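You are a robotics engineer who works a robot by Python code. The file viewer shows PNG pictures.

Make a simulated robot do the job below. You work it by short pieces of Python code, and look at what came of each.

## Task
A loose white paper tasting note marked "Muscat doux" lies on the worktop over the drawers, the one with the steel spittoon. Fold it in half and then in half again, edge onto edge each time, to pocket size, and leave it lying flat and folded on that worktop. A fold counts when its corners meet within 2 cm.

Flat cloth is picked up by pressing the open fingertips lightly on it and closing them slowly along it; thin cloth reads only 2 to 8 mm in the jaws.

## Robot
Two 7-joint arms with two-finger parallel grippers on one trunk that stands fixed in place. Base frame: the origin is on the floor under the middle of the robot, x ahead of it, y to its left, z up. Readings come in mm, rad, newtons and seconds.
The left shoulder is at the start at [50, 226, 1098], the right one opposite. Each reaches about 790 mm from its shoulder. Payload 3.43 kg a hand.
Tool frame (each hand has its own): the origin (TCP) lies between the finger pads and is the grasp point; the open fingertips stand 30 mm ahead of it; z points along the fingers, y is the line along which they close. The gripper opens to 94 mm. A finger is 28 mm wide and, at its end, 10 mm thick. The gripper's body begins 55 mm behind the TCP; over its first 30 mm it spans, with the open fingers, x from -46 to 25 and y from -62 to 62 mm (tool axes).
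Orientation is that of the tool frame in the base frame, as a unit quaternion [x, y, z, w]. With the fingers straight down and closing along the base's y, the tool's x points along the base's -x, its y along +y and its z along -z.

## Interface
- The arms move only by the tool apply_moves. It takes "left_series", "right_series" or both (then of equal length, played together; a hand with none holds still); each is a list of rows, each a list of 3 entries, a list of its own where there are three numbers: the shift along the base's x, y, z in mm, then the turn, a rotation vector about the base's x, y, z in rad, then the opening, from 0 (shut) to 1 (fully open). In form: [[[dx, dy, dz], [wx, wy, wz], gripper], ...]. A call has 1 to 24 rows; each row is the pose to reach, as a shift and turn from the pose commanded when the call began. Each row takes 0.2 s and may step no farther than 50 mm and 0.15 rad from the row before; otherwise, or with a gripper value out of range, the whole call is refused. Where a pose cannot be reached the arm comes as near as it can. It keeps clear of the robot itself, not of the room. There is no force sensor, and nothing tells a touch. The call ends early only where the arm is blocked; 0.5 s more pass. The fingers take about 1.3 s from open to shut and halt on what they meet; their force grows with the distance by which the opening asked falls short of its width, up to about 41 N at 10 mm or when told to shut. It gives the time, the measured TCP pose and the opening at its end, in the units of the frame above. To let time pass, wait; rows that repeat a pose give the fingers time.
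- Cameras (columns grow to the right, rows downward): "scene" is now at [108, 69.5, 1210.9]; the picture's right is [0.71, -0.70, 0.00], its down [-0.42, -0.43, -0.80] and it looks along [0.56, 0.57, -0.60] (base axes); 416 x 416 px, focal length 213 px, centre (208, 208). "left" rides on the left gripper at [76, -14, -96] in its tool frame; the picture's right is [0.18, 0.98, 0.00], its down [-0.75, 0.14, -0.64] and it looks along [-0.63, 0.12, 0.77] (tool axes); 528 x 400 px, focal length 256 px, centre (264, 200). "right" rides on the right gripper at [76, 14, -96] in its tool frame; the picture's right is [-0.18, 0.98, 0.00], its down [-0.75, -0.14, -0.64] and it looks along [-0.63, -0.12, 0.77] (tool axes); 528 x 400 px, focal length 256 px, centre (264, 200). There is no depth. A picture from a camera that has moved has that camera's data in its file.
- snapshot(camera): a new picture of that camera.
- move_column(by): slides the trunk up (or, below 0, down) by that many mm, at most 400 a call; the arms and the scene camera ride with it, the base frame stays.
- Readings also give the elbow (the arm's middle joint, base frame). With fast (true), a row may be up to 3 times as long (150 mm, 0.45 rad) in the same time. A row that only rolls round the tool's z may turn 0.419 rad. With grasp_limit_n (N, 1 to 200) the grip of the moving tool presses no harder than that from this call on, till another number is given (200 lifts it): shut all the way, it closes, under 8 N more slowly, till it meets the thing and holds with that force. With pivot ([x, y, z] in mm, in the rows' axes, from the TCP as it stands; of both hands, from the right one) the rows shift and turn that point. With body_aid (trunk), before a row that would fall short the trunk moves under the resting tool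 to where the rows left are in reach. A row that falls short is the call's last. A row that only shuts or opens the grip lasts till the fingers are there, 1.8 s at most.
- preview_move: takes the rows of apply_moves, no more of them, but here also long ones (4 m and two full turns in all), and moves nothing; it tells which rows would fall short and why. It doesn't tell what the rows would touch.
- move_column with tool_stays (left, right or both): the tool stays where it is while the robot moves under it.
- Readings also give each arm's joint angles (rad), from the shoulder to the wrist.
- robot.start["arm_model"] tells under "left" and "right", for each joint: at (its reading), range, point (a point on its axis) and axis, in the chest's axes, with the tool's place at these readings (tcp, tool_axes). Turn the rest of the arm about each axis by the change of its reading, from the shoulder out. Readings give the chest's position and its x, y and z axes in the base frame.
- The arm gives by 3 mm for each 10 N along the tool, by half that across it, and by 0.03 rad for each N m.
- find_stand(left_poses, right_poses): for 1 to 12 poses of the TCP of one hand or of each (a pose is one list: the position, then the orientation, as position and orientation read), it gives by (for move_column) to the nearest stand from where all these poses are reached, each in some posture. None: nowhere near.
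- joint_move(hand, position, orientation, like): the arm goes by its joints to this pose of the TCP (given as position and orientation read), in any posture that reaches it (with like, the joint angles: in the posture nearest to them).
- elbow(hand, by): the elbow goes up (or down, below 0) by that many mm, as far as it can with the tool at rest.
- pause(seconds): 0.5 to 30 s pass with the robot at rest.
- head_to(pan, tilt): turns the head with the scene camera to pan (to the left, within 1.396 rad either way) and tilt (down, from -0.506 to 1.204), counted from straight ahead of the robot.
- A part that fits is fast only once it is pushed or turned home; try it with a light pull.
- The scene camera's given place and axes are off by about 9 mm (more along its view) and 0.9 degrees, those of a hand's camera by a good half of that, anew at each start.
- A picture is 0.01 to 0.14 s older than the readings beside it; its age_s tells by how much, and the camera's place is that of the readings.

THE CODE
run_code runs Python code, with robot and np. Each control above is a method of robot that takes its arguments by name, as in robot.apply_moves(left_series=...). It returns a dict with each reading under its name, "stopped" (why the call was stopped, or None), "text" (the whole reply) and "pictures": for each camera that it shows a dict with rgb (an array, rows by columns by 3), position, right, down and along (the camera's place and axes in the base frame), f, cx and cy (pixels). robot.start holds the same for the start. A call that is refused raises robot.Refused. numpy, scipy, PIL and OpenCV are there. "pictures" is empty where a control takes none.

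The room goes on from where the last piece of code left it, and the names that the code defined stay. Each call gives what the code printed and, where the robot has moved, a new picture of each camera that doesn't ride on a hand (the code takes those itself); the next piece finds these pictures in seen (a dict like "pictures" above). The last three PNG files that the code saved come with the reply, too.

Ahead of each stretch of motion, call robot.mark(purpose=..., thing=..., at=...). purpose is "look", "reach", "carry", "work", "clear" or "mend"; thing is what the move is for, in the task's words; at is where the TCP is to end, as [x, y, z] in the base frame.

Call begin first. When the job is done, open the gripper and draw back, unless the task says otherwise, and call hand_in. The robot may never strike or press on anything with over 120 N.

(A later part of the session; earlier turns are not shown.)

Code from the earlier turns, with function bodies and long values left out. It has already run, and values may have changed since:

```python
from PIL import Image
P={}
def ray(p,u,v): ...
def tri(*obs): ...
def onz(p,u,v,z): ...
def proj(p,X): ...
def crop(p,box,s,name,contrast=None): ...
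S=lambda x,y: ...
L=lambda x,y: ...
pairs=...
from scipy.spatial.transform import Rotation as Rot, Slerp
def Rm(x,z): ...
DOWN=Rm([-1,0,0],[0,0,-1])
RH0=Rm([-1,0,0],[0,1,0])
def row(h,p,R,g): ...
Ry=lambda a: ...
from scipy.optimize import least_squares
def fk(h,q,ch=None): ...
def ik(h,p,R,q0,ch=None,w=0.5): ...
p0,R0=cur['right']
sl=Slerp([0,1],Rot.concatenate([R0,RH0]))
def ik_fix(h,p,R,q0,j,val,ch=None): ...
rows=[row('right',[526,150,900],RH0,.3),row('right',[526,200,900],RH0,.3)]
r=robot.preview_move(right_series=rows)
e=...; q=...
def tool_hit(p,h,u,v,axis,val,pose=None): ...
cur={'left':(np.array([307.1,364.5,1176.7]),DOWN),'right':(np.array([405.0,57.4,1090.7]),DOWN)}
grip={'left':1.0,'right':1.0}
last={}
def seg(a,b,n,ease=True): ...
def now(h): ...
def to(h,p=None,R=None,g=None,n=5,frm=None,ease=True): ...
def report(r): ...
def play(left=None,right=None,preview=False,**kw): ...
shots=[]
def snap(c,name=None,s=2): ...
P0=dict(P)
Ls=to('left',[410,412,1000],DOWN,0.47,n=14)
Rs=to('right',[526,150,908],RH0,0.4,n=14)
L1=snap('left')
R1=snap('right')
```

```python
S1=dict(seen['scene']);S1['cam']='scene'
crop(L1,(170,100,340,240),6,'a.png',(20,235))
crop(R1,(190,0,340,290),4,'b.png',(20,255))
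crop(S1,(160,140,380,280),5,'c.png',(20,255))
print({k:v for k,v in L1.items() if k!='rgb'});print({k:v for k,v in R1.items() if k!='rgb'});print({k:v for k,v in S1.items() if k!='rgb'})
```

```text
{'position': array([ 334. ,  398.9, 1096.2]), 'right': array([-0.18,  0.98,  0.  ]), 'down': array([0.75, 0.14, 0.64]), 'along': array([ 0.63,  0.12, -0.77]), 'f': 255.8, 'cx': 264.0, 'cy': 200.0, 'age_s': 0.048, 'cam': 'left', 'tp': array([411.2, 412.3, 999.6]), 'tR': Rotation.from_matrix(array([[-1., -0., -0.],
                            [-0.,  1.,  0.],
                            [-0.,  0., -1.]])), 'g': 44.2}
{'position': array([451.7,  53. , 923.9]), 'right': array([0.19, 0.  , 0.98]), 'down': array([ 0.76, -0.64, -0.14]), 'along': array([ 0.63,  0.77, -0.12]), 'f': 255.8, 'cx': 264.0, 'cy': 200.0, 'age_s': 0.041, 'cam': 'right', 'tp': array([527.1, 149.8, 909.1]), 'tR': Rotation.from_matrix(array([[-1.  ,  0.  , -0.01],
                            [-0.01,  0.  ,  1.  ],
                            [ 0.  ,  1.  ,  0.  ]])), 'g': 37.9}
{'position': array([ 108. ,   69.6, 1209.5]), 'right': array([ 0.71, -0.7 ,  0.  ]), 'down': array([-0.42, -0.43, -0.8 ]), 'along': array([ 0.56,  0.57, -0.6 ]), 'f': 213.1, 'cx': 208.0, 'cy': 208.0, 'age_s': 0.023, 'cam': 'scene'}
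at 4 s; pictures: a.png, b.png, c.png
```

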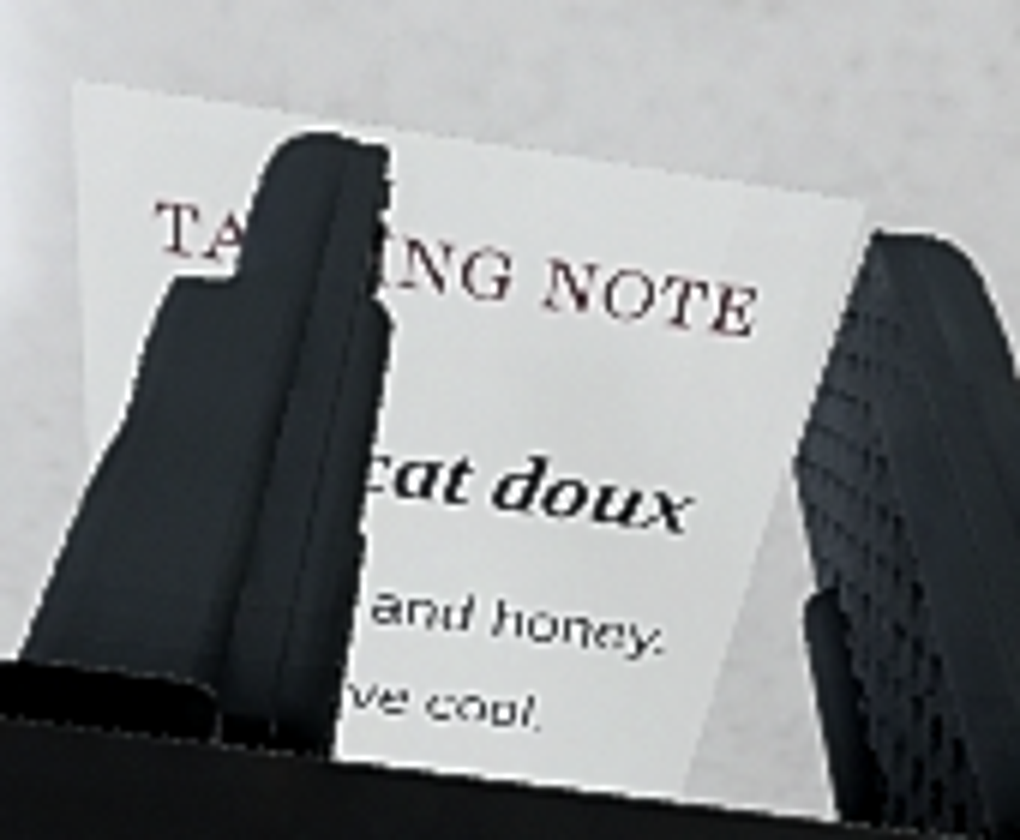

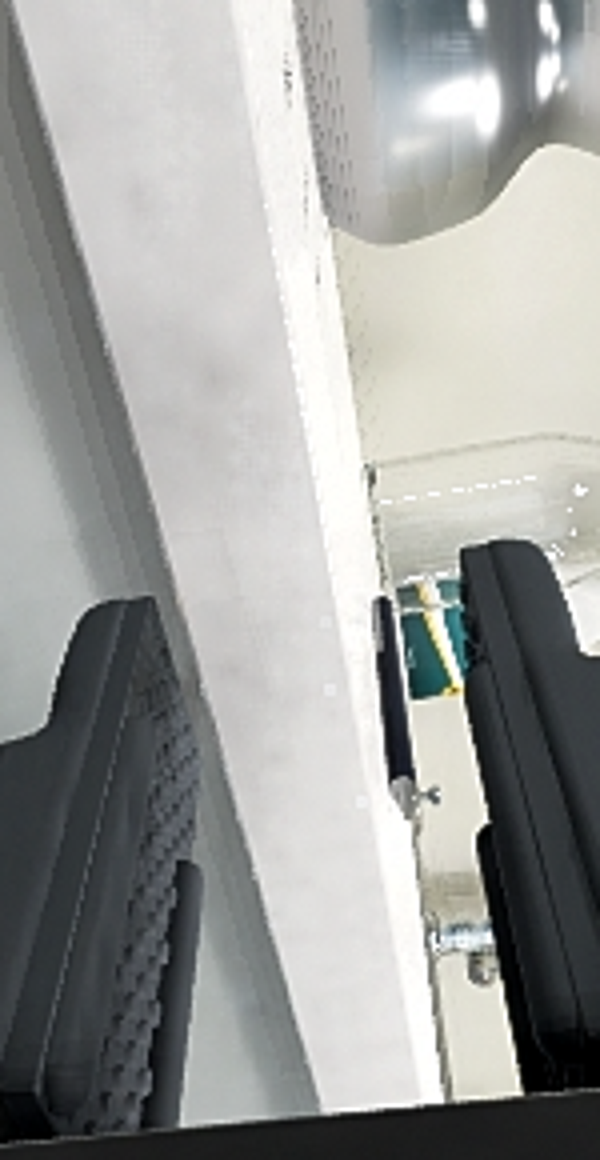

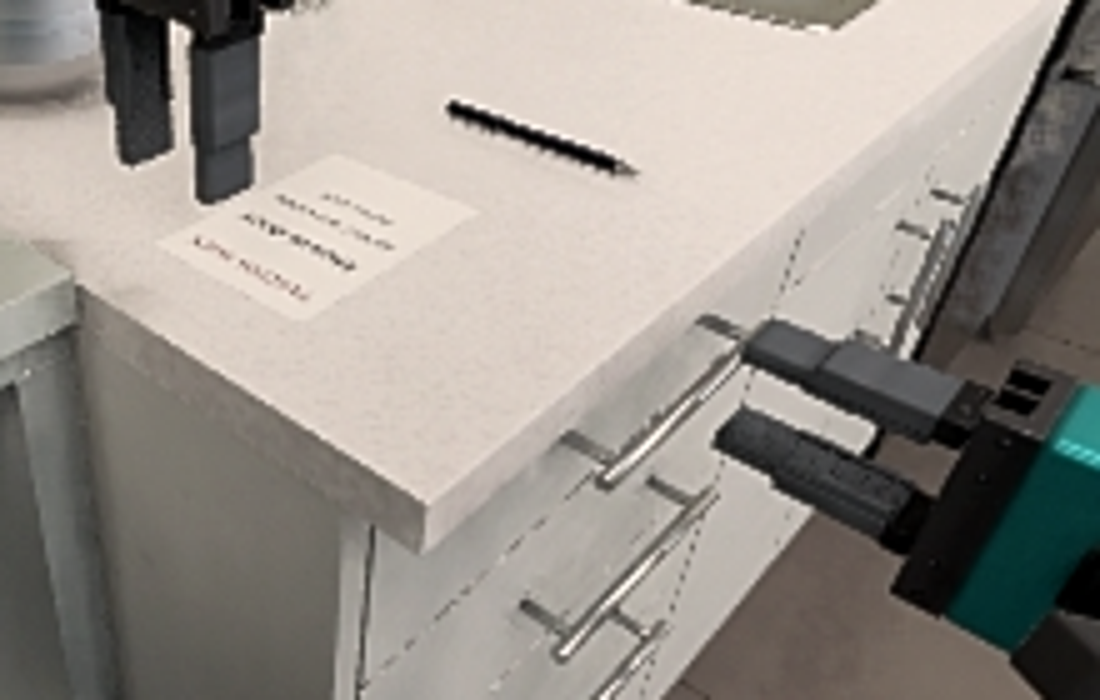

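```python
for c in P0: P0[c]['cam']=c
CAL={c:np.zeros(6) for c in('scene','left','right')}
def cal(p,C=None):
    c=(C or CAL)[p['cam']];A=np.c_[p['right'],p['down'],p['along']]
    B=A@Rot.from_rotvec(c[3:]).as_matrix();q=dict(p)
    q['position']=np.array(p['position'])+A@c[:3];q['right'],q['down'],q['along']=B.T
    return q
def tip(p,sx,sy,w,dy=0): return p['tp']+p['tR'].apply([sx*w,sy*(p['g']/2+dy),30])
def line_res(p,A,B,u,v):
    a=proj(p,A);b=proj(p,B);d=(b-a)/np.linalg.norm(b-a);return d[0]*(v-a[1])-d[1]*(u-a[0])
def model(x):
    C={'scene':x[0:6],'left':x[6:12],'right':x[12:18]}
    z,xe,ye,px,py,yaw,l,w,fw,dy=x[18:]
    e1=np.array([np.cos(yaw),np.sin(yaw),0]);e2=np.array([-np.sin(yaw),np.cos(yaw),0]);A=np.array([px,py,z+.5])
    pts={'A':A,'B':A+w*e2,'C':A+w*e2+l*e1,'D':A+l*e1,'corner':np.array([xe,ye,z])}
    r=[]
    s0,l0,r0,s1,l1,r1=[cal(p,C) for p in(P0['scene'],P0['left'],P0['right'],S1,L1,R1)]
    for k,(a,b) in pairs.items():
        r+=list(proj(s0,pts[k])-a[1:]);r+=list(proj(l0,pts[k])-b[1:])
    r+=list(proj(l1,pts['A'])-[170+73/6,100+78/6]);r+=list(proj(l1,pts['B'])-[170+866/6,100+203/6])
    r.append(line_res(l1,pts['B'],pts['C'],170+685/6,100+785/6))
    F0=pts['corner'];F1=F0+[200,0,0];G1=F0+[0,200,0]
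    for u,v in[(932,10),(893,160),(856,305)]: r.append(line_res(r0,F0,F1,u/2,v/2))
    for u,v in[(232,20),(285,300),(420,1095)]: r.append(line_res(r1,F0+[80,0,0],F1,190+u/4,v/4))
    for u,v in[(3,92),(175,503)]: r.append(line_res(l1,F0,F1,u/2,v/2))
    for u,v in[(70,4),(660,124)]: r.append(line_res(l1,F0,G1,u/2,v/2))
    for q in[(540,203),(1000,288)]: r.append(line_res(l0,F0,G1,*L(*q)[1:]))
    for q in[(800,605),(1035,418)]: r.append(line_res(s0,F0,F1,*S(*q)[1:]))
    T=[(l0,P0['left'],1,1,320+258/7,130+115/7),(l0,P0['left'],-1,1,320+140/7,130+372/7),(l0,P0['left'],1,-1,110+545/7,100+115/7),(l0,P0['left'],-1,-1,110+549/7,100+425/7),
       (l1,L1,1,1,170+874/6,100+233/6),(l1,L1,-1,1,170+793/6,100+462/6),(l1,L1,1,-1,170+388/6,100+146/6),
       (s0,P0['left'],1,1,110+197/8,20+630/8),(s0,P0['left'],-1,1,110+328/8,20+612/8),
       (s1,L1,1,1,160+130/5,140+166/5),(s1,L1,-1,1,160+171/5,140+152/5),
       (r0,P0['right'],1,-1,354/2,315/2),(r0,P0['right'],-1,-1,389/2,390/2),(r0,P0['right'],1,1,729/2,256/2),(r0,P0['right'],-1,1,720/2,345/2),
       (r1,R1,1,-1,190+155/4,597/4),(r1,R1,1,1,190+461/4,549/4),(s1,R1,1,-1,160+716/5,140+433/5),(s1,R1,-1,-1,160+745/5,140+408/5),(l1,R1,1,1,39/2,317/2)]
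    for cp,hp,sx,sy,u,v in T[:-1]: r+=list((proj(cp,tip(hp,sx,sy,fw,dy))-[u,v])*0.6)
    r=np.array(r)/0.5
    pr=[C['scene'][:3]/[5,5,9],C['scene'][3:]/.012]+[C[h][:3]/[3,3,6] for h in('left','right')]+[C[h][3:]/.007 for h in('left','right')]+[[(fw-12.5)/1.5,dy/1.0]]
    return np.r_[r,np.concatenate(pr)]
x0=np.r_[np.zeros(18),905,367,235,418,350,0,148,105,12.5,0]
s=least_squares(model,x0,loss='soft_l1')
print(s.x[18:]);print(np.sqrt(np.diag(np.linalg.inv(s.jac.T@s.jac)))[18:]);print(s.fun.round(1))
CAL={'scene':s.x[0:6],'left':s.x[6:12],'right':s.x[12:18]}
for c in CAL: print(c,CAL[c][:3],np.degrees(CAL[c][3:]))
print('yaw deg',np.degrees(s.x[23]))
```

```text
[909.37 367.54 232.45 421.06 347.67   0.01 147.43 106.06  13.39   1.99]
[0.42 0.89 0.96 0.68 0.56 0.01 1.32 0.71 0.26 0.38]
[-1.1  0.2  0.4  0.9 -1.  -0.5  1.1  0.4 -0.4 -0.1  0.9 -0.3  0.3  0.7 -0.6  0.8 -0.6  0.5  1.2 -0.7 -0.1  0.3 -0.3 -0.5 -1.4  0.4  0.2 -0.6  0.4 -1.6  0.6
 -0.  -2.3 -0.2 -2.1  1.3  2.1 -0.6  1.1  4.3 -1.9  3.9 -1.7  0.8 -0.3  0.6 -1.9 -1.9  1.5 -0.7  0.5 -4.3  2.6  1.9  0.1  0.1  0.   0.7  0.2  0.9 -0.8  0.9
  0.6  0.4  1.1 -1.3  0.4  0.2  0.3 -3.  -2.1  0.7 -3.1  1.  -0.3  0.5 -0.9  0.8 -0.1  1.   0.5 -0.5  1.1 -1.9  2.  -1.1 -1.2 -0.4  0.9 -0.4  0.9  1.4  0.4
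  0.4 -1.4  0.6  2. ]
scene [ 3.77 -0.66  9.32] [ 0.33 -0.35  0.73]
left [-5.65  6.11 -6.75] [-0.17  0.37  0.55]
right [-3.48 -1.29  5.54] [ 0.17  0.18 -0.57]
yaw deg 0.7838198819264539
at 4 s; pictures: none, as the robot has not moved
```

```python
ZT=909.5
PIN=Ry(0.035)*DOWN
robot.mark(purpose='reach',thing='tasting note',at=[417,413,939])
play(to('left',[416.5,413,944],PIN,n=5))
L2=snap('left')
play(to('left',[416.5,413,940],n=1))
```

```text
left [417.2 412.4 944.7] err [ 0.7 -0.6  0.7] rot [-0.  3. -2.] grip 44.2 q [-0.562, 2.114, 0.332, 1.723, 2.011, -1.267, 0.314]
right [527.1 149.6 909.3] err [ 1.1 -0.4  1.3] rot [-0.  3.  3.] grip 37.9 q [0.831, -0.019, -0.764, 0.988, 2.039, -0.946, 0.105]
t 5.3 stopped None chest [-0.0, -0.2, 1096.0]
left [417.  411.6 941. ] err [ 0.5 -1.4  1. ] rot [-2. -1. -2.] grip 44.2 q [-0.567, 2.112, 0.33, 1.724, 2.005, -1.26, 0.314]
right [527.  149.5 909.4] err [ 1.  -0.5  1.4] rot [-0.  3.  3.] grip 37.9 q [0.831, -0.019, -0.764, 0.988, 2.039, -0.946, 0.105]
t 5.7 stopped None chest [-0.1, -0.3, 1096.1]
at 6 s; pictures: scene, left.png
```

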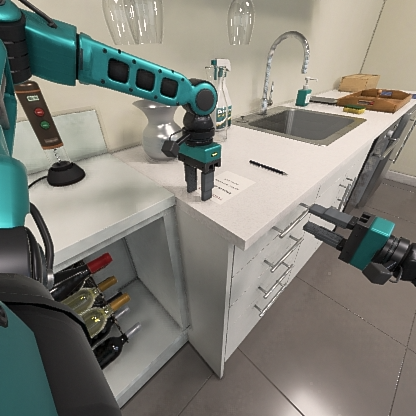

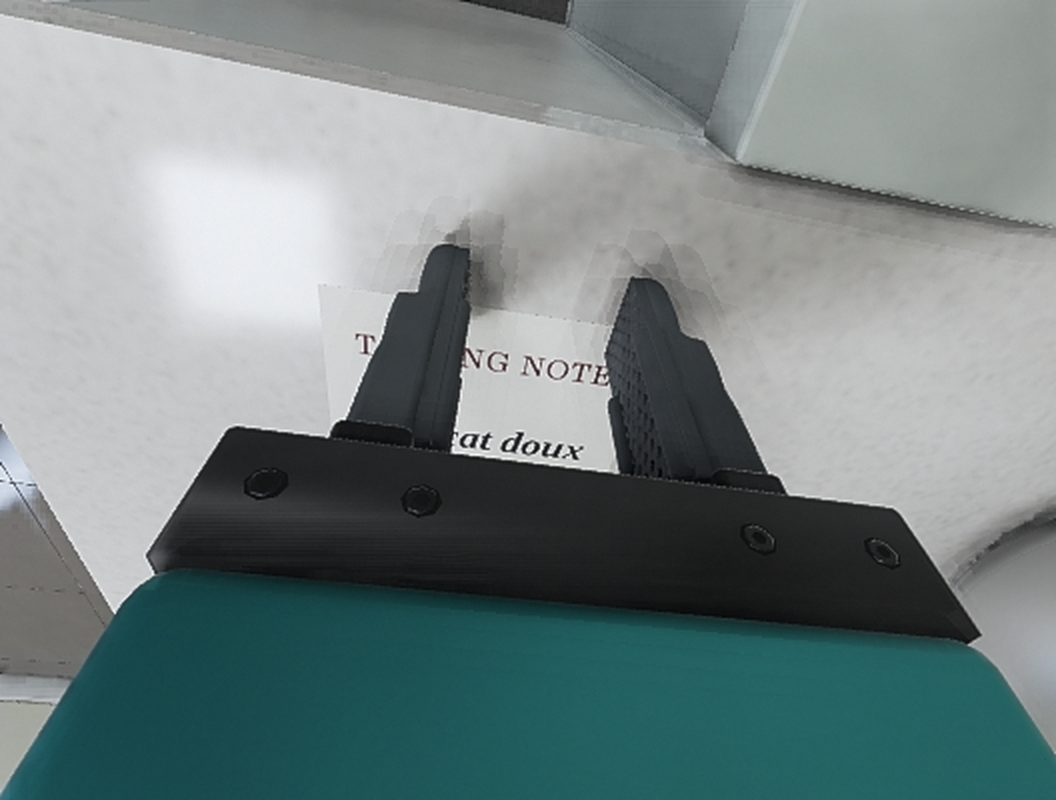

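```python
play(to('left',[416.5,413,937.5],n=1))
L3=snap('left')
crop(L3,(150,90,400,240),4,'a.png',(20,235))
```

```text
left [417.5 411.4 940.9] err [ 1.  -1.6  3.4] rot [ 0. -3.  0.] grip 44.1 q [-0.571, 2.112, 0.332, 1.723, 2.004, -1.255, 0.314]
right [526.2 150.  909.9] err [0.2 0.  1.9] rot [-0.  3.  3.] grip 37.9 q [0.831, -0.019, -0.764, 0.988, 2.039, -0.946, 0.105]
t 6.3 stopped None chest [-1.3, -1.2, 1096.2]
at 6 s; pictures: scene, left.png, a.png
```

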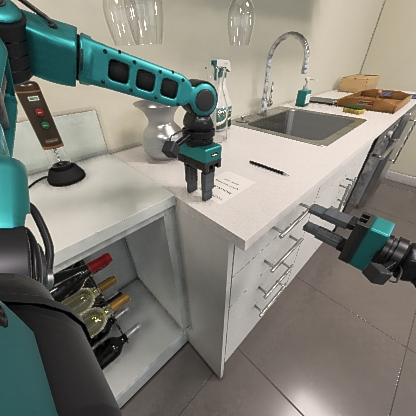

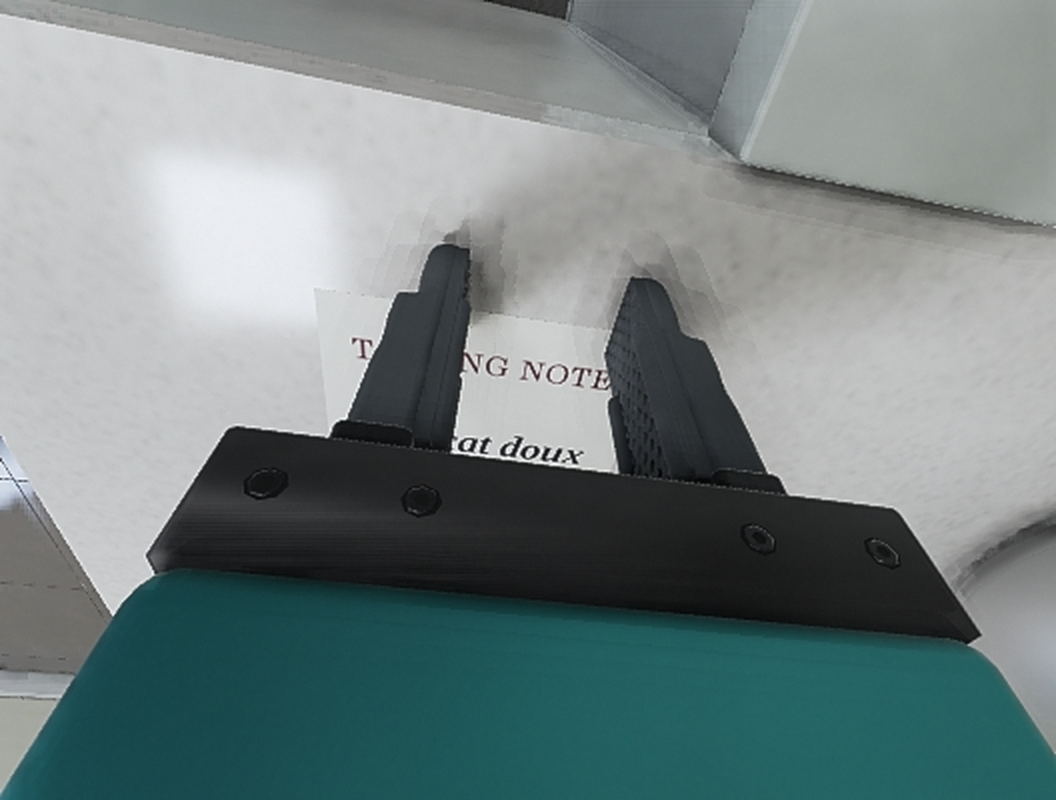

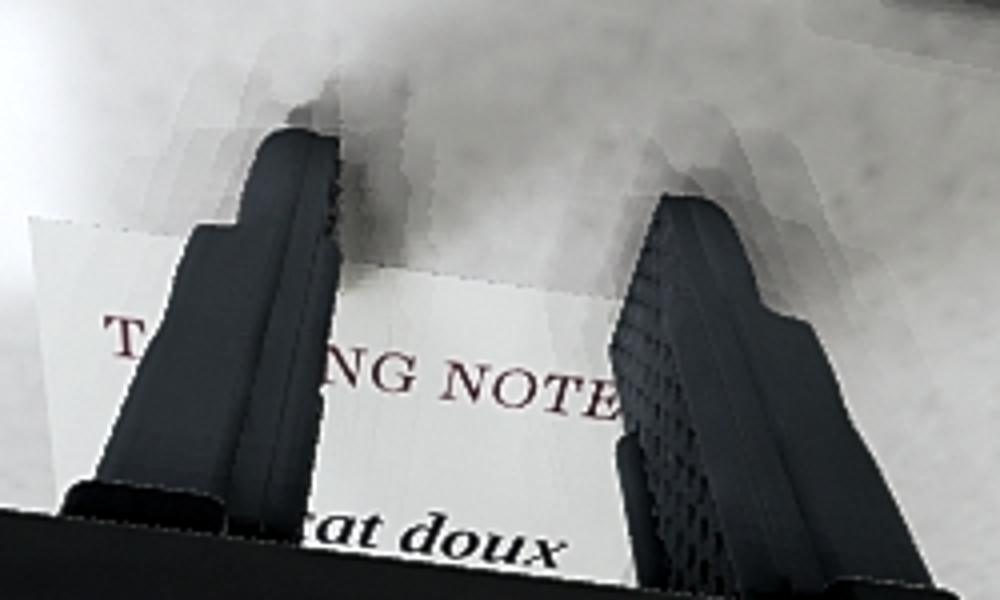

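```python
Rz=lambda a:Rot.from_rotvec([0,0,a])
robot.mark(purpose='carry',thing='tasting note',at=[389,278,939])
play(to('left',[406,363,938.8],Rz(-0.006)*PIN,n=5))
L4=snap('left')
```

```text
left [408.3 362.1 941. ] err [ 2.3 -0.9  2.2] rot [-0. -7.  6.] grip 44.1 q [-0.571, 2.169, 0.363, 1.857, 2.011, -1.204, 0.473]
right [526.4 150.1 909.8] err [0.4 0.1 1.8] rot [-0.  3.  3.] grip 37.9 q [0.831, -0.019, -0.764, 0.988, 2.039, -0.946, 0.105]
t 7.6 stopped None chest [-1.0, -1.1, 1096.0]
at 8 s; pictures: scene, left.png
```

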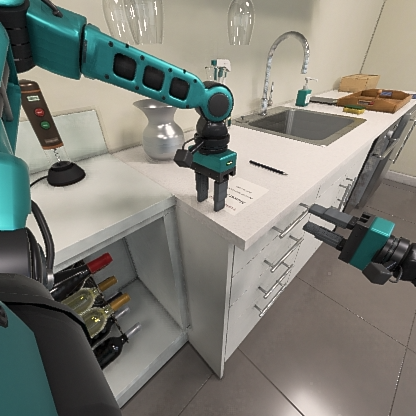

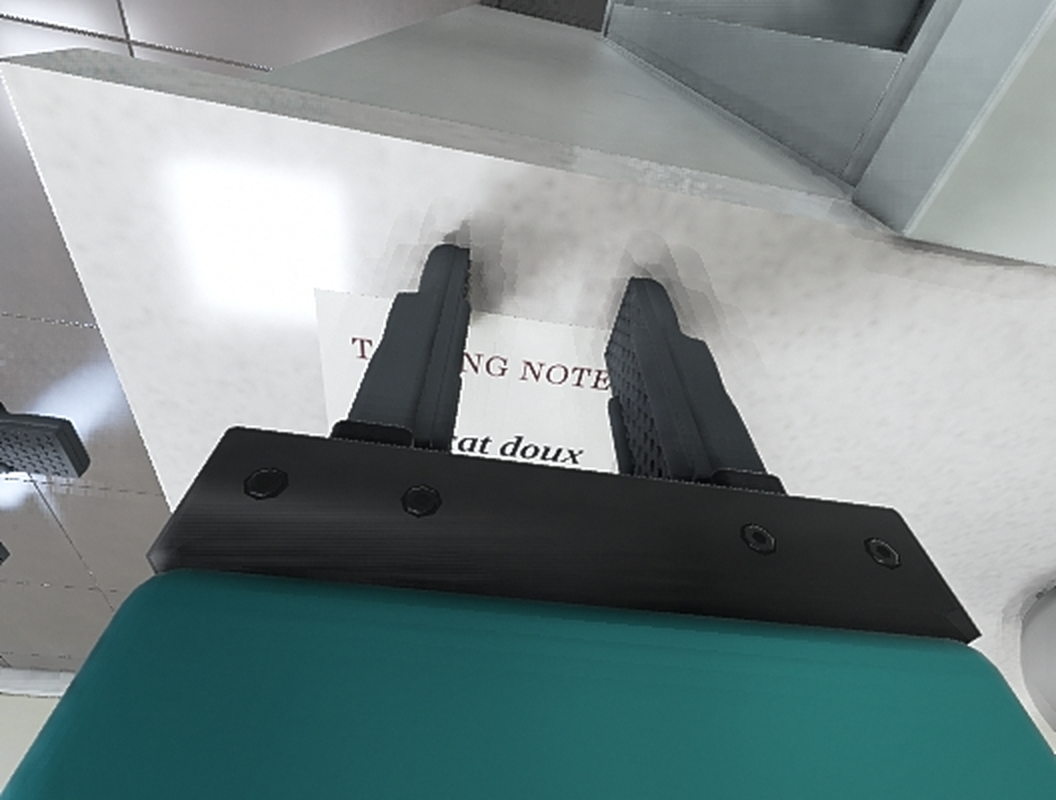

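```python
PIN1=Rz(-0.016)*PIN
play(to('left',[387,275.5,938.8],PIN1,n=7))
L5=snap('left');R5=snap('right');S5=snap('scene');crop(S5,(200,160,350,270),7,'scene.png',(20,255))
```

```text
left [388.4 275.5 941.2] err [1.4 0.  2.4] rot [-0. -5.  0.] grip 44.4 q [-0.616, 2.325, 0.468, 2.026, 2.054, -1.107, 0.717]
right [526.6 150.3 909.7] err [0.6 0.3 1.7] rot [-0.  3.  3.] grip 37.9 q [0.831, -0.019, -0.764, 0.988, 2.039, -0.946, 0.105]
t 9.4 stopped None chest [-0.8, -0.8, 1096.0]
at 9 s; pictures: scene, left.png, right.png, scene.png
```

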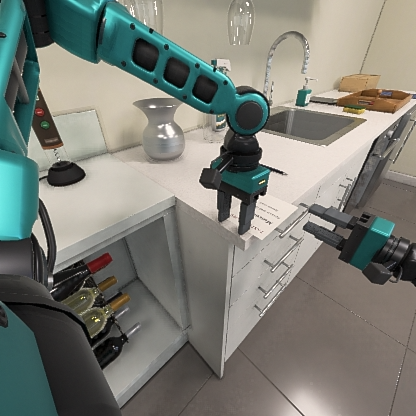

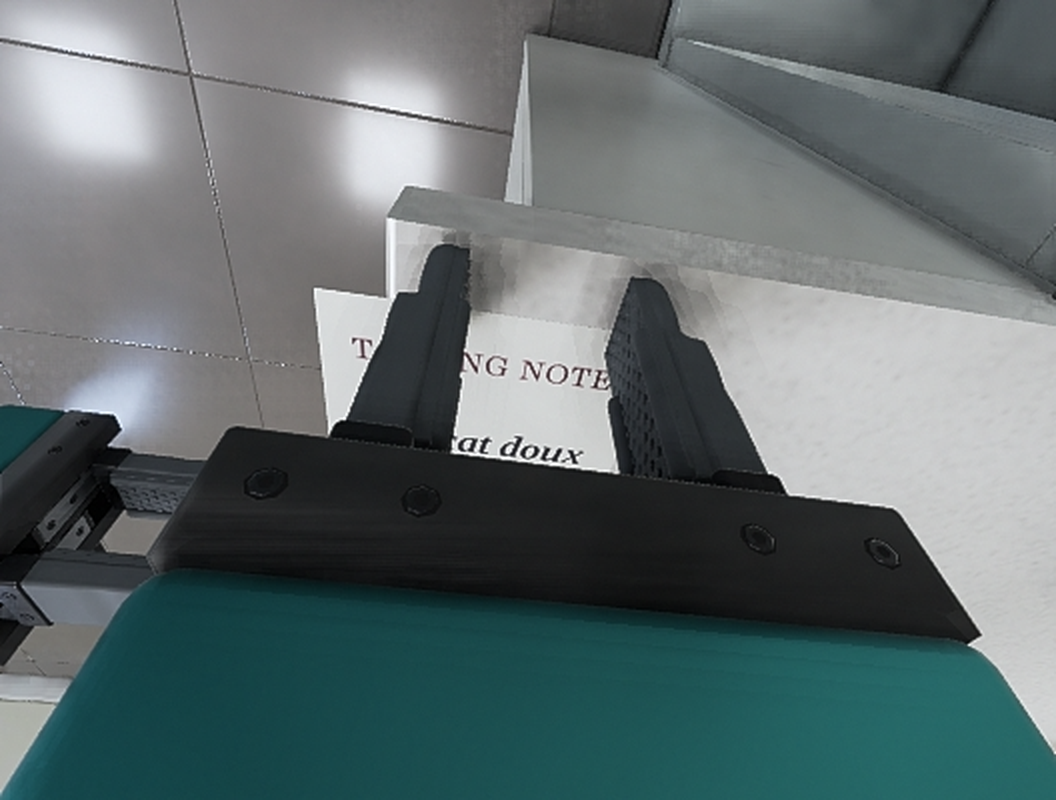

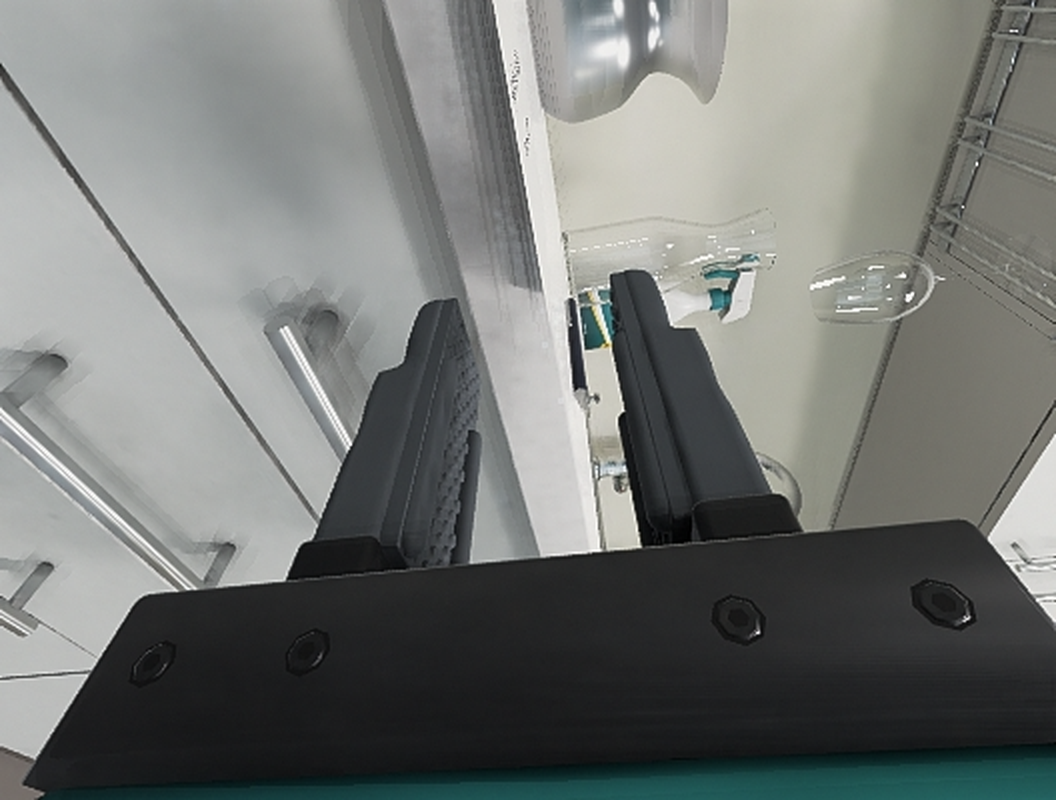

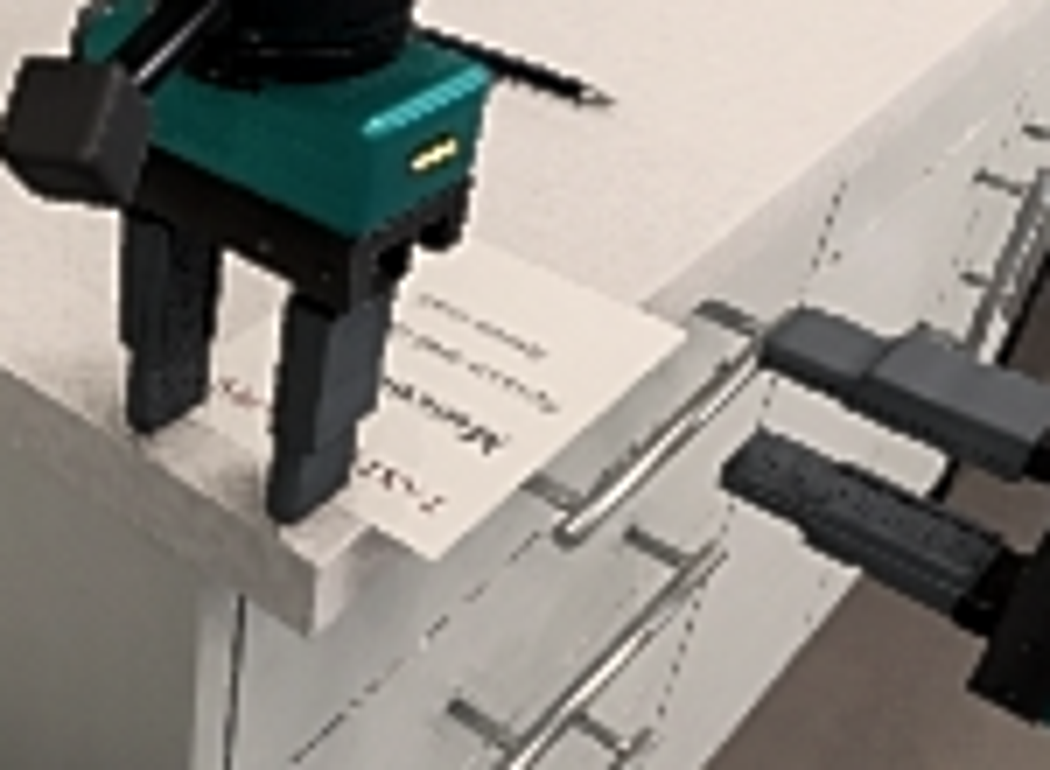

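```python
ZT=910.0
print('A',onz(cal(L5),314/2,288/2,910.5),onz(cal(S5),200+435/7,160+561/7,910.5))
print('D',onz(cal(S5),200+688/7,160+331/7,910.5))
print('corner',onz(cal(L5),387/2,217/2,910),onz(cal(S5),200+316/7,160+568/7,910))
print('A edge',onz(cal(L5),608/2,328/2,910.5),'AD edge',onz(cal(L5),331/2,435/2,910.5))
crop(R5,(220,0,320,200),5,'a.png',(100,255))
print(proj(cal(R5),[540,211,910.5]))
```

```text
A [392.02 209.66 910.5 ] [391.79 210.73 910.5 ]
D [539.65 211.95 910.5 ]
corner [368.08 230.42 910.  ] [367.22 232.46 910.  ]
A edge [391.55 297.61 910.5 ] AD edge [450.05 210.55 910.5 ]
[273.76 155.18]
at 9 s; pictures: a.png
```

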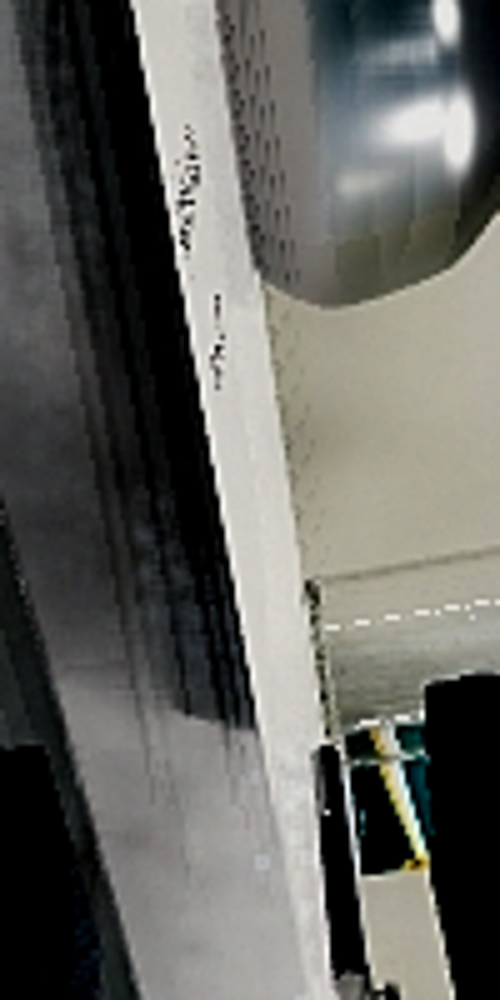

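```python
robot.mark(purpose='reach',thing='tasting note',at=[531,198,910])
play(right=to('right',[530.5,197.5,909.3],RH0,0.2,n=5))
R6=snap('right');S6=snap('scene');crop(S6,(200,160,350,270),7,'scene.png',(20,255))
```

```text
left [388.3 275.2 941.2] err [ 1.3 -0.3  2.4] rot [-0. -5.  0.] grip 44.4 q [-0.616, 2.325, 0.468, 2.026, 2.054, -1.107, 0.717]
right [530.9 196.3 908.5] err [ 0.4 -1.2 -0.8] rot [ 3. -0. -3.] grip 18.7 q [0.885, -0.166, -0.752, 0.805, 2.023, -0.925, 0.031]
t 11.2 stopped None chest [-0.8, -0.9, 1096.0]
at 11 s; pictures: scene, right.png, scene.png
```

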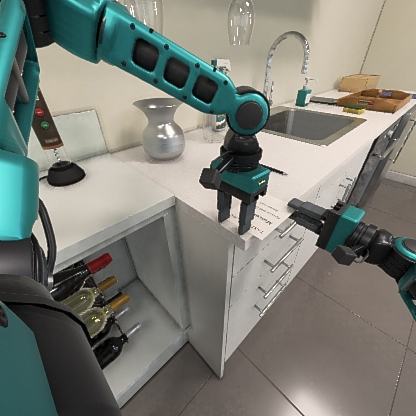

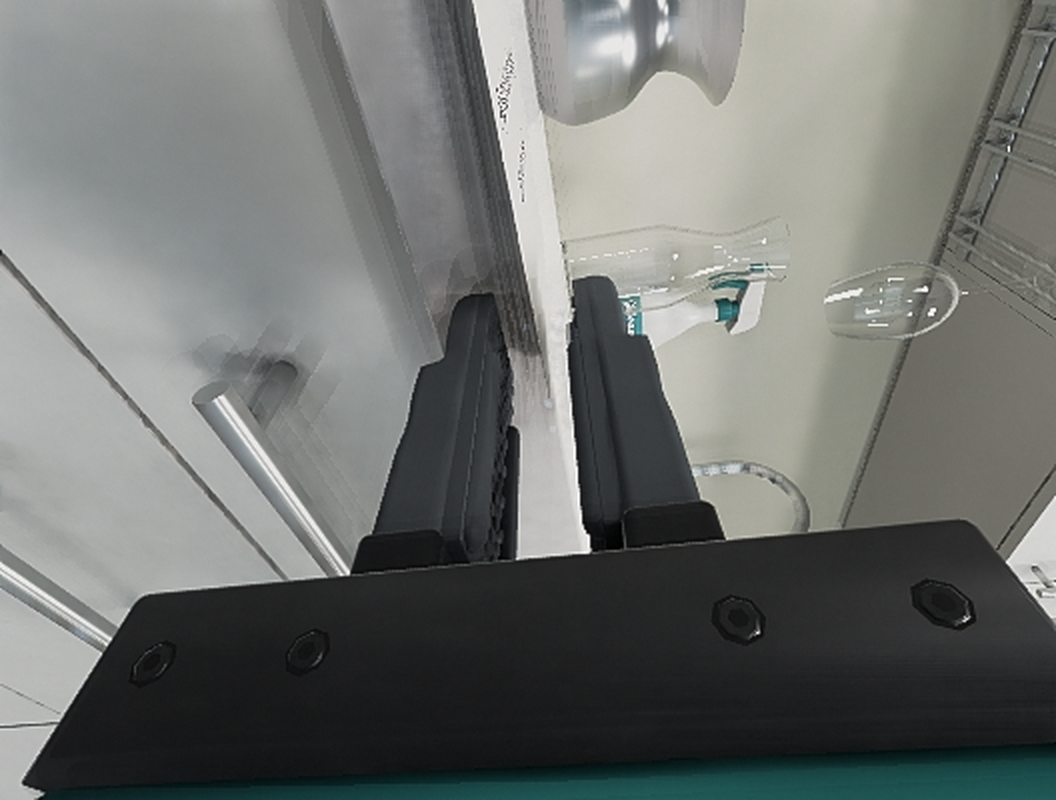

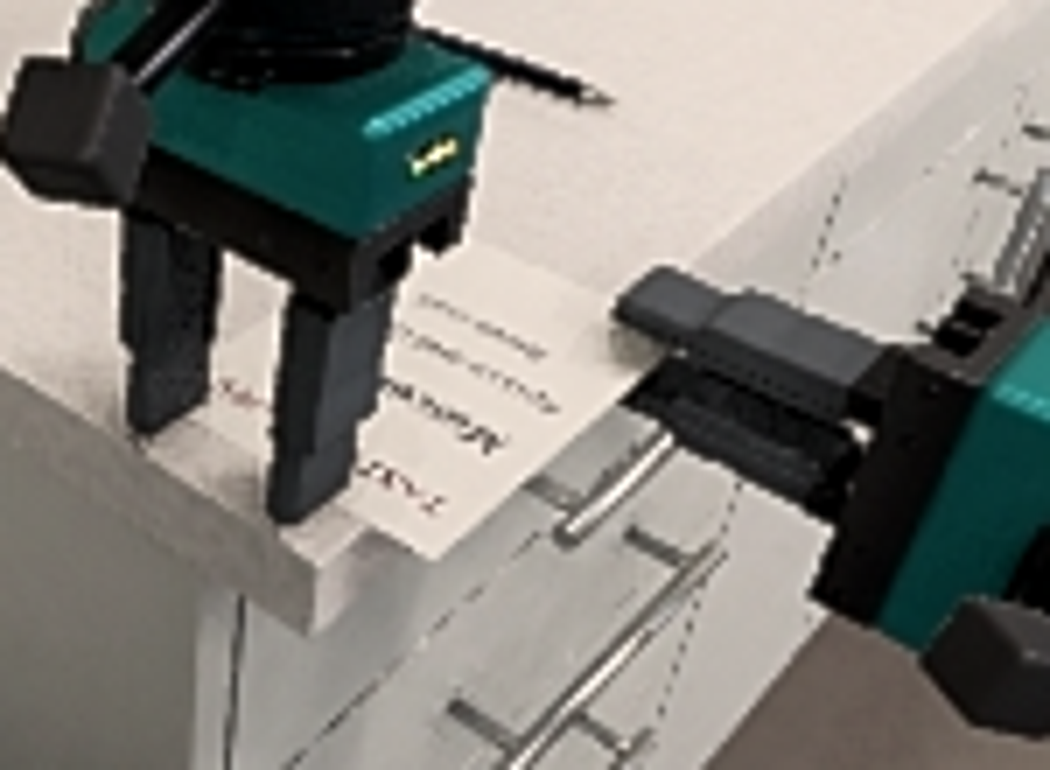

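```python
Rs=to('right',[530.5,199,911.3],RH0,0.1,n=1);Rs+=[(Rs[-1][0],RH0,0.0)]
play(right=Rs,grasp_limit_n=20)
R7=snap('right');S7=snap('scene');crop(S7,(200,160,350,270),7,'scene.png',(20,255))
```

```text
left [388.3 275.2 941.2] err [ 1.3 -0.3  2.4] rot [-0. -5.  0.] grip 44.4 q [-0.616, 2.325, 0.468, 2.026, 2.054, -1.107, 0.717]
right [531.  199.2 911.9] err [0.5 0.2 0.6] rot [ 3.  0. -3.] grip 1.7 q [0.89, -0.169, -0.752, 0.805, 2.021, -0.922, 0.038]
t 12.2 stopped None chest [-0.8, -0.9, 1096.0]
at 13 s; pictures: scene, right.png, scene.png
```

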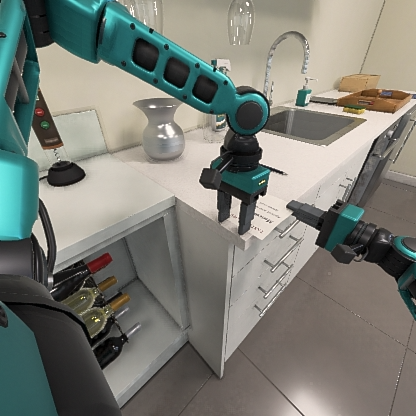

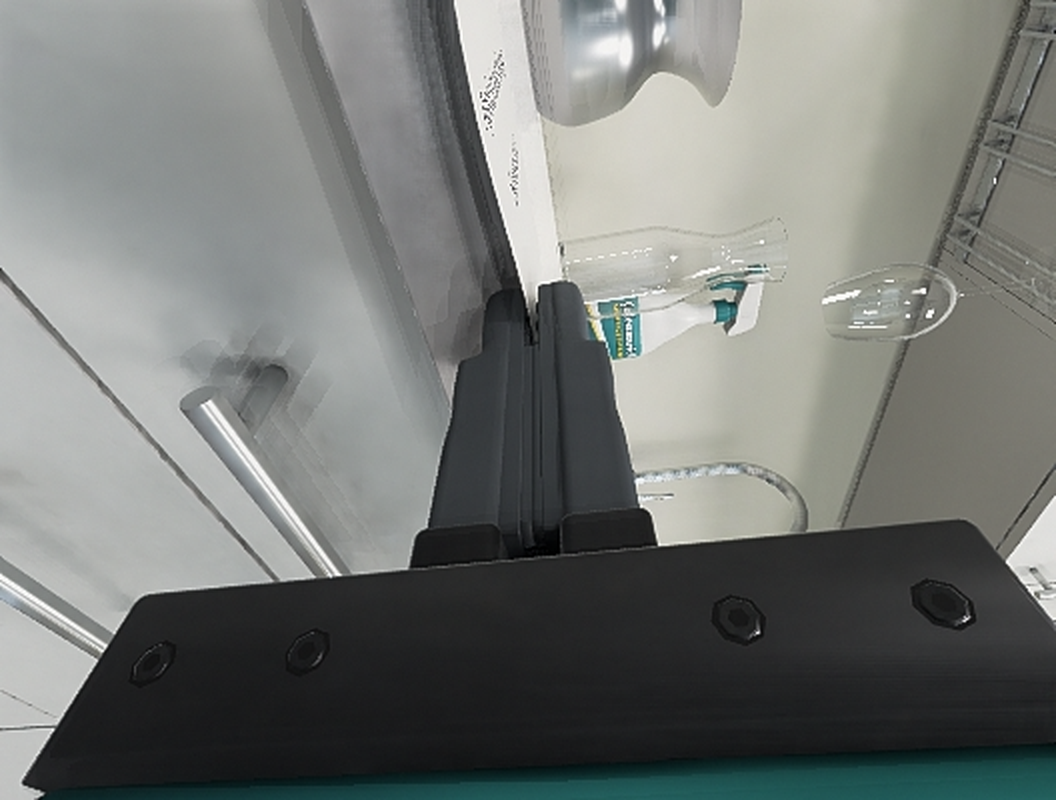

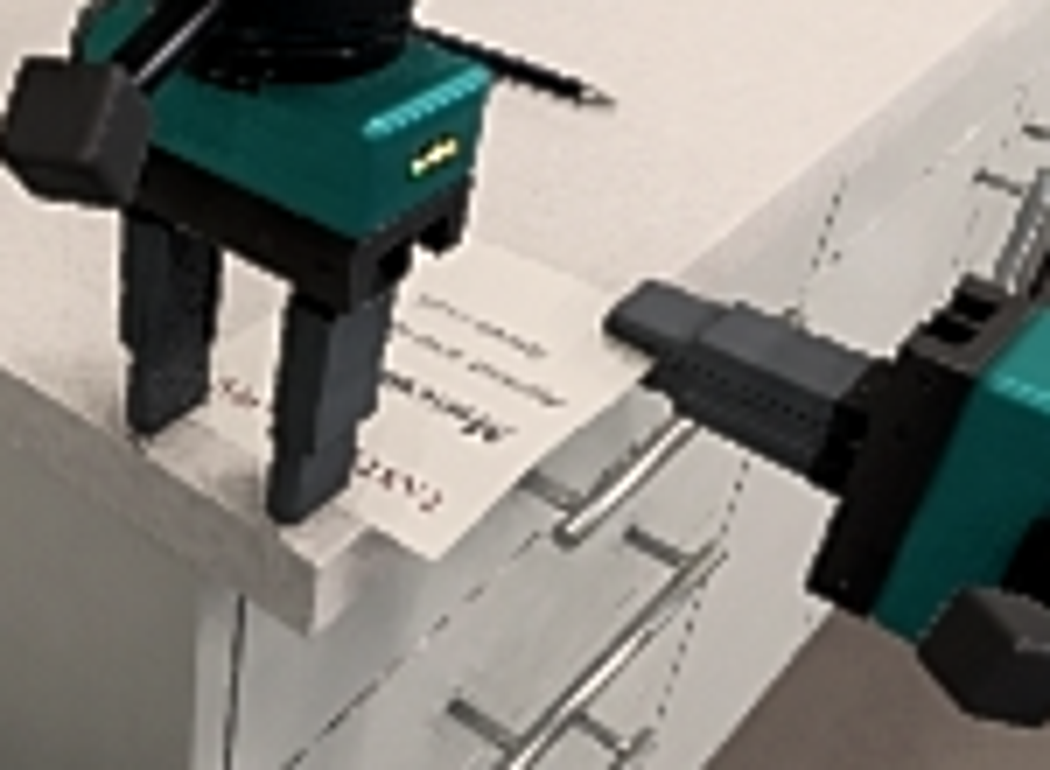

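```python
robot.mark(purpose='reach',thing='tasting note',at=[387,327,945])
Ls=to('left',[387,277,948],PIN1,0.42,n=2);Ls+=to('left',[386.5,327,946],PIN1,0.0,n=5,frm=Ls[-1])
Rs=[now('right')]*2;Rs+=to('right',[530,200,925],Ry(-0.12)*RH0,n=2);Rs+=to('right',[529,215,927],Ry(-0.2)*RH0,n=3,frm=Rs[-1])
play(Ls,Rs)
L8=snap('left');R8=snap('right');S8=snap('scene');crop(S8,(200,160,350,270),7,'scene.png',(20,255))
```

```text
left [388.  327.4 944.9] err [ 1.5  0.4 -1.1] rot [-0. -3.  2.] grip 0.0 q [-0.538, 2.197, 0.377, 1.984, 2.011, -1.183, 0.586]
right [529.3 214.8 927.9] err [ 0.3 -0.2  0.9] rot [ 0.  3. -1.] grip 1.7 q [0.92, -0.197, -0.775, 0.791, 2.026, -0.894, -0.138]
t 14.6 stopped None chest [-0.0, 0.6, 1098.1]
at 15 s; pictures: scene, left.png, right.png, scene.png
```

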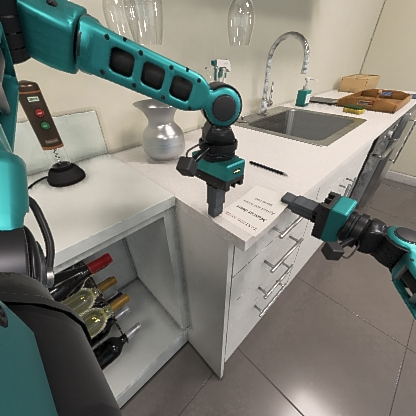

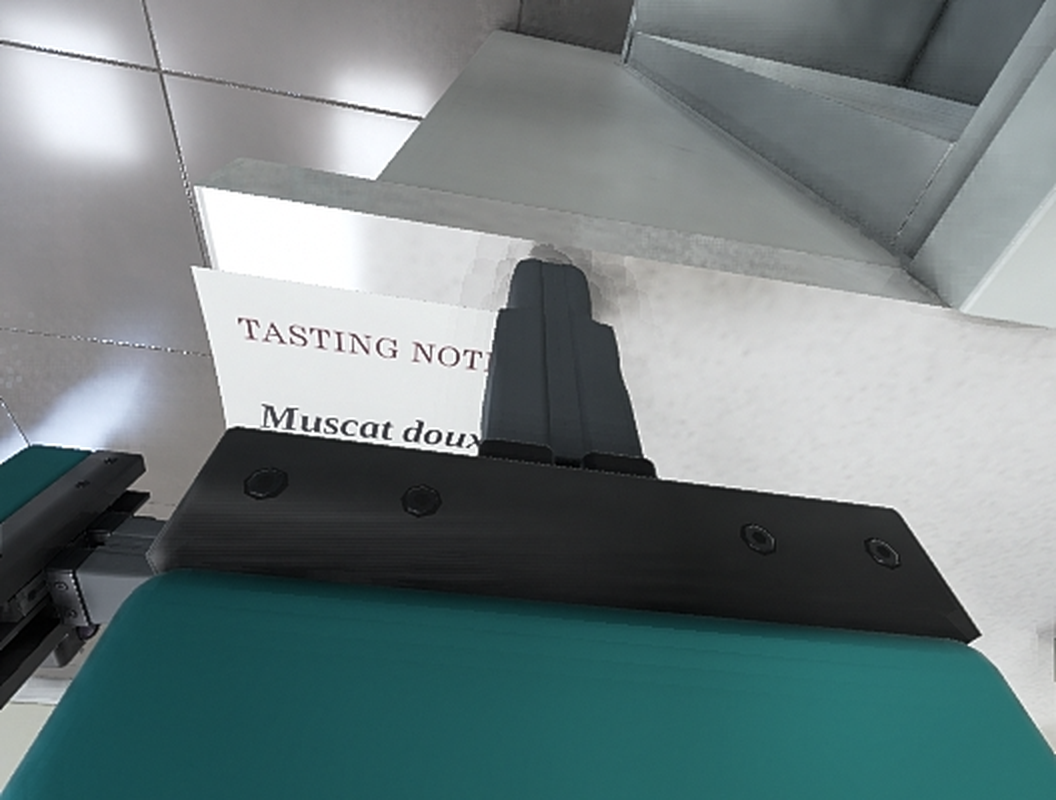

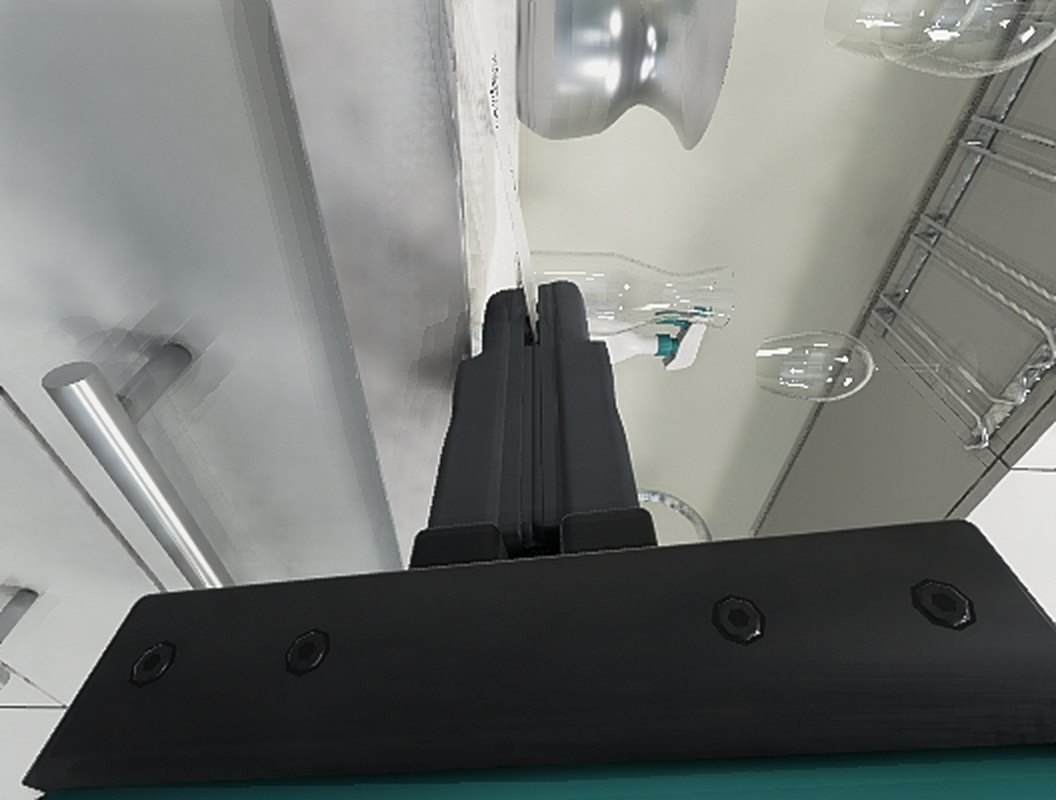

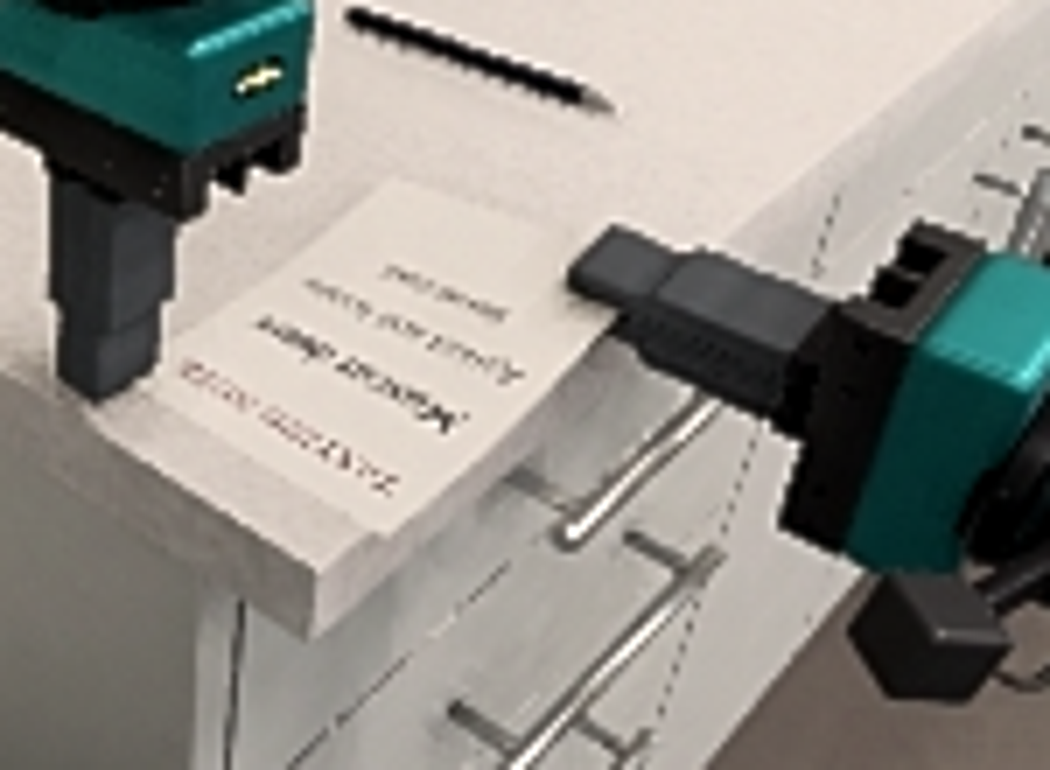

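```python
print('A',onz(cal(L8),191/2,266/2,910.5),onz(cal(S8),200+382/7,160+540/7,910.5))
print('A edge',onz(cal(L8),495/2,311/2,910.5),'AD edge',onz(cal(L8),226/2,428/2,910.5))
print('corner',onz(cal(L8),194/2,186/2,910))
print('BC edge',onz(cal(S8),200+170/7,160+340/7,910.5),'C',onz(cal(S8),200+392/7,160+180/7,910.5))
```

```text
A [390.92 225.41 910.5 ] [390.14 226.77 910.5 ]
A edge [391.6 314.4 910.5] AD edge [454.46 223.57 910.5 ]
corner [367.6  231.01 910.  ]
BC edge [418.46 331.97 910.5 ] C [555.29 340.08 910.5 ]
at 15 s; pictures: none, as the robot has not moved
```

```python
robot.mark(purpose='work',thing='tasting note',at=[401,216,922])
nax=np.array([0.01,1,0]);nax/=np.linalg.norm(nax)
def flip1(th):
    return (np.array([465+65*np.cos(th),215.7-0.65*np.cos(th),913+60*np.sin(th)+11*th/np.pi]),Rot.from_rotvec(-th*nax)*RH0,0.0)
Ls=to('left',[386.5,327,938.5],n=2)
Rs=[now('right')]*2+[flip1(t) for t in np.r_[0.28,np.linspace(0.42,2.2,13)]]
play(Ls,Rs)
L9=snap('left');R9=snap('right');S9=snap('scene');crop(S9,(180,140,330,270),7,'scene.png',(20,255))
```

```text
left [387.3 326.2 941.1] err [ 0.8 -0.8  2.6] rot [-0. -7.  2.] grip 0.0 q [-0.546, 2.194, 0.374, 1.99, 1.997, -1.168, 0.592]
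right [427.9 216.4 969.5] err [1.15 0.32 0.29] rot [-1.  1.  5.] grip 1.7 q [0.716, -0.038, -0.874, 1.473, 1.604, -0.693, -1.567]
t 18.4 stopped None chest [-0.3, 0.3, 1098.4]
at 18 s; pictures: scene, left.png, right.png, scene.png
```

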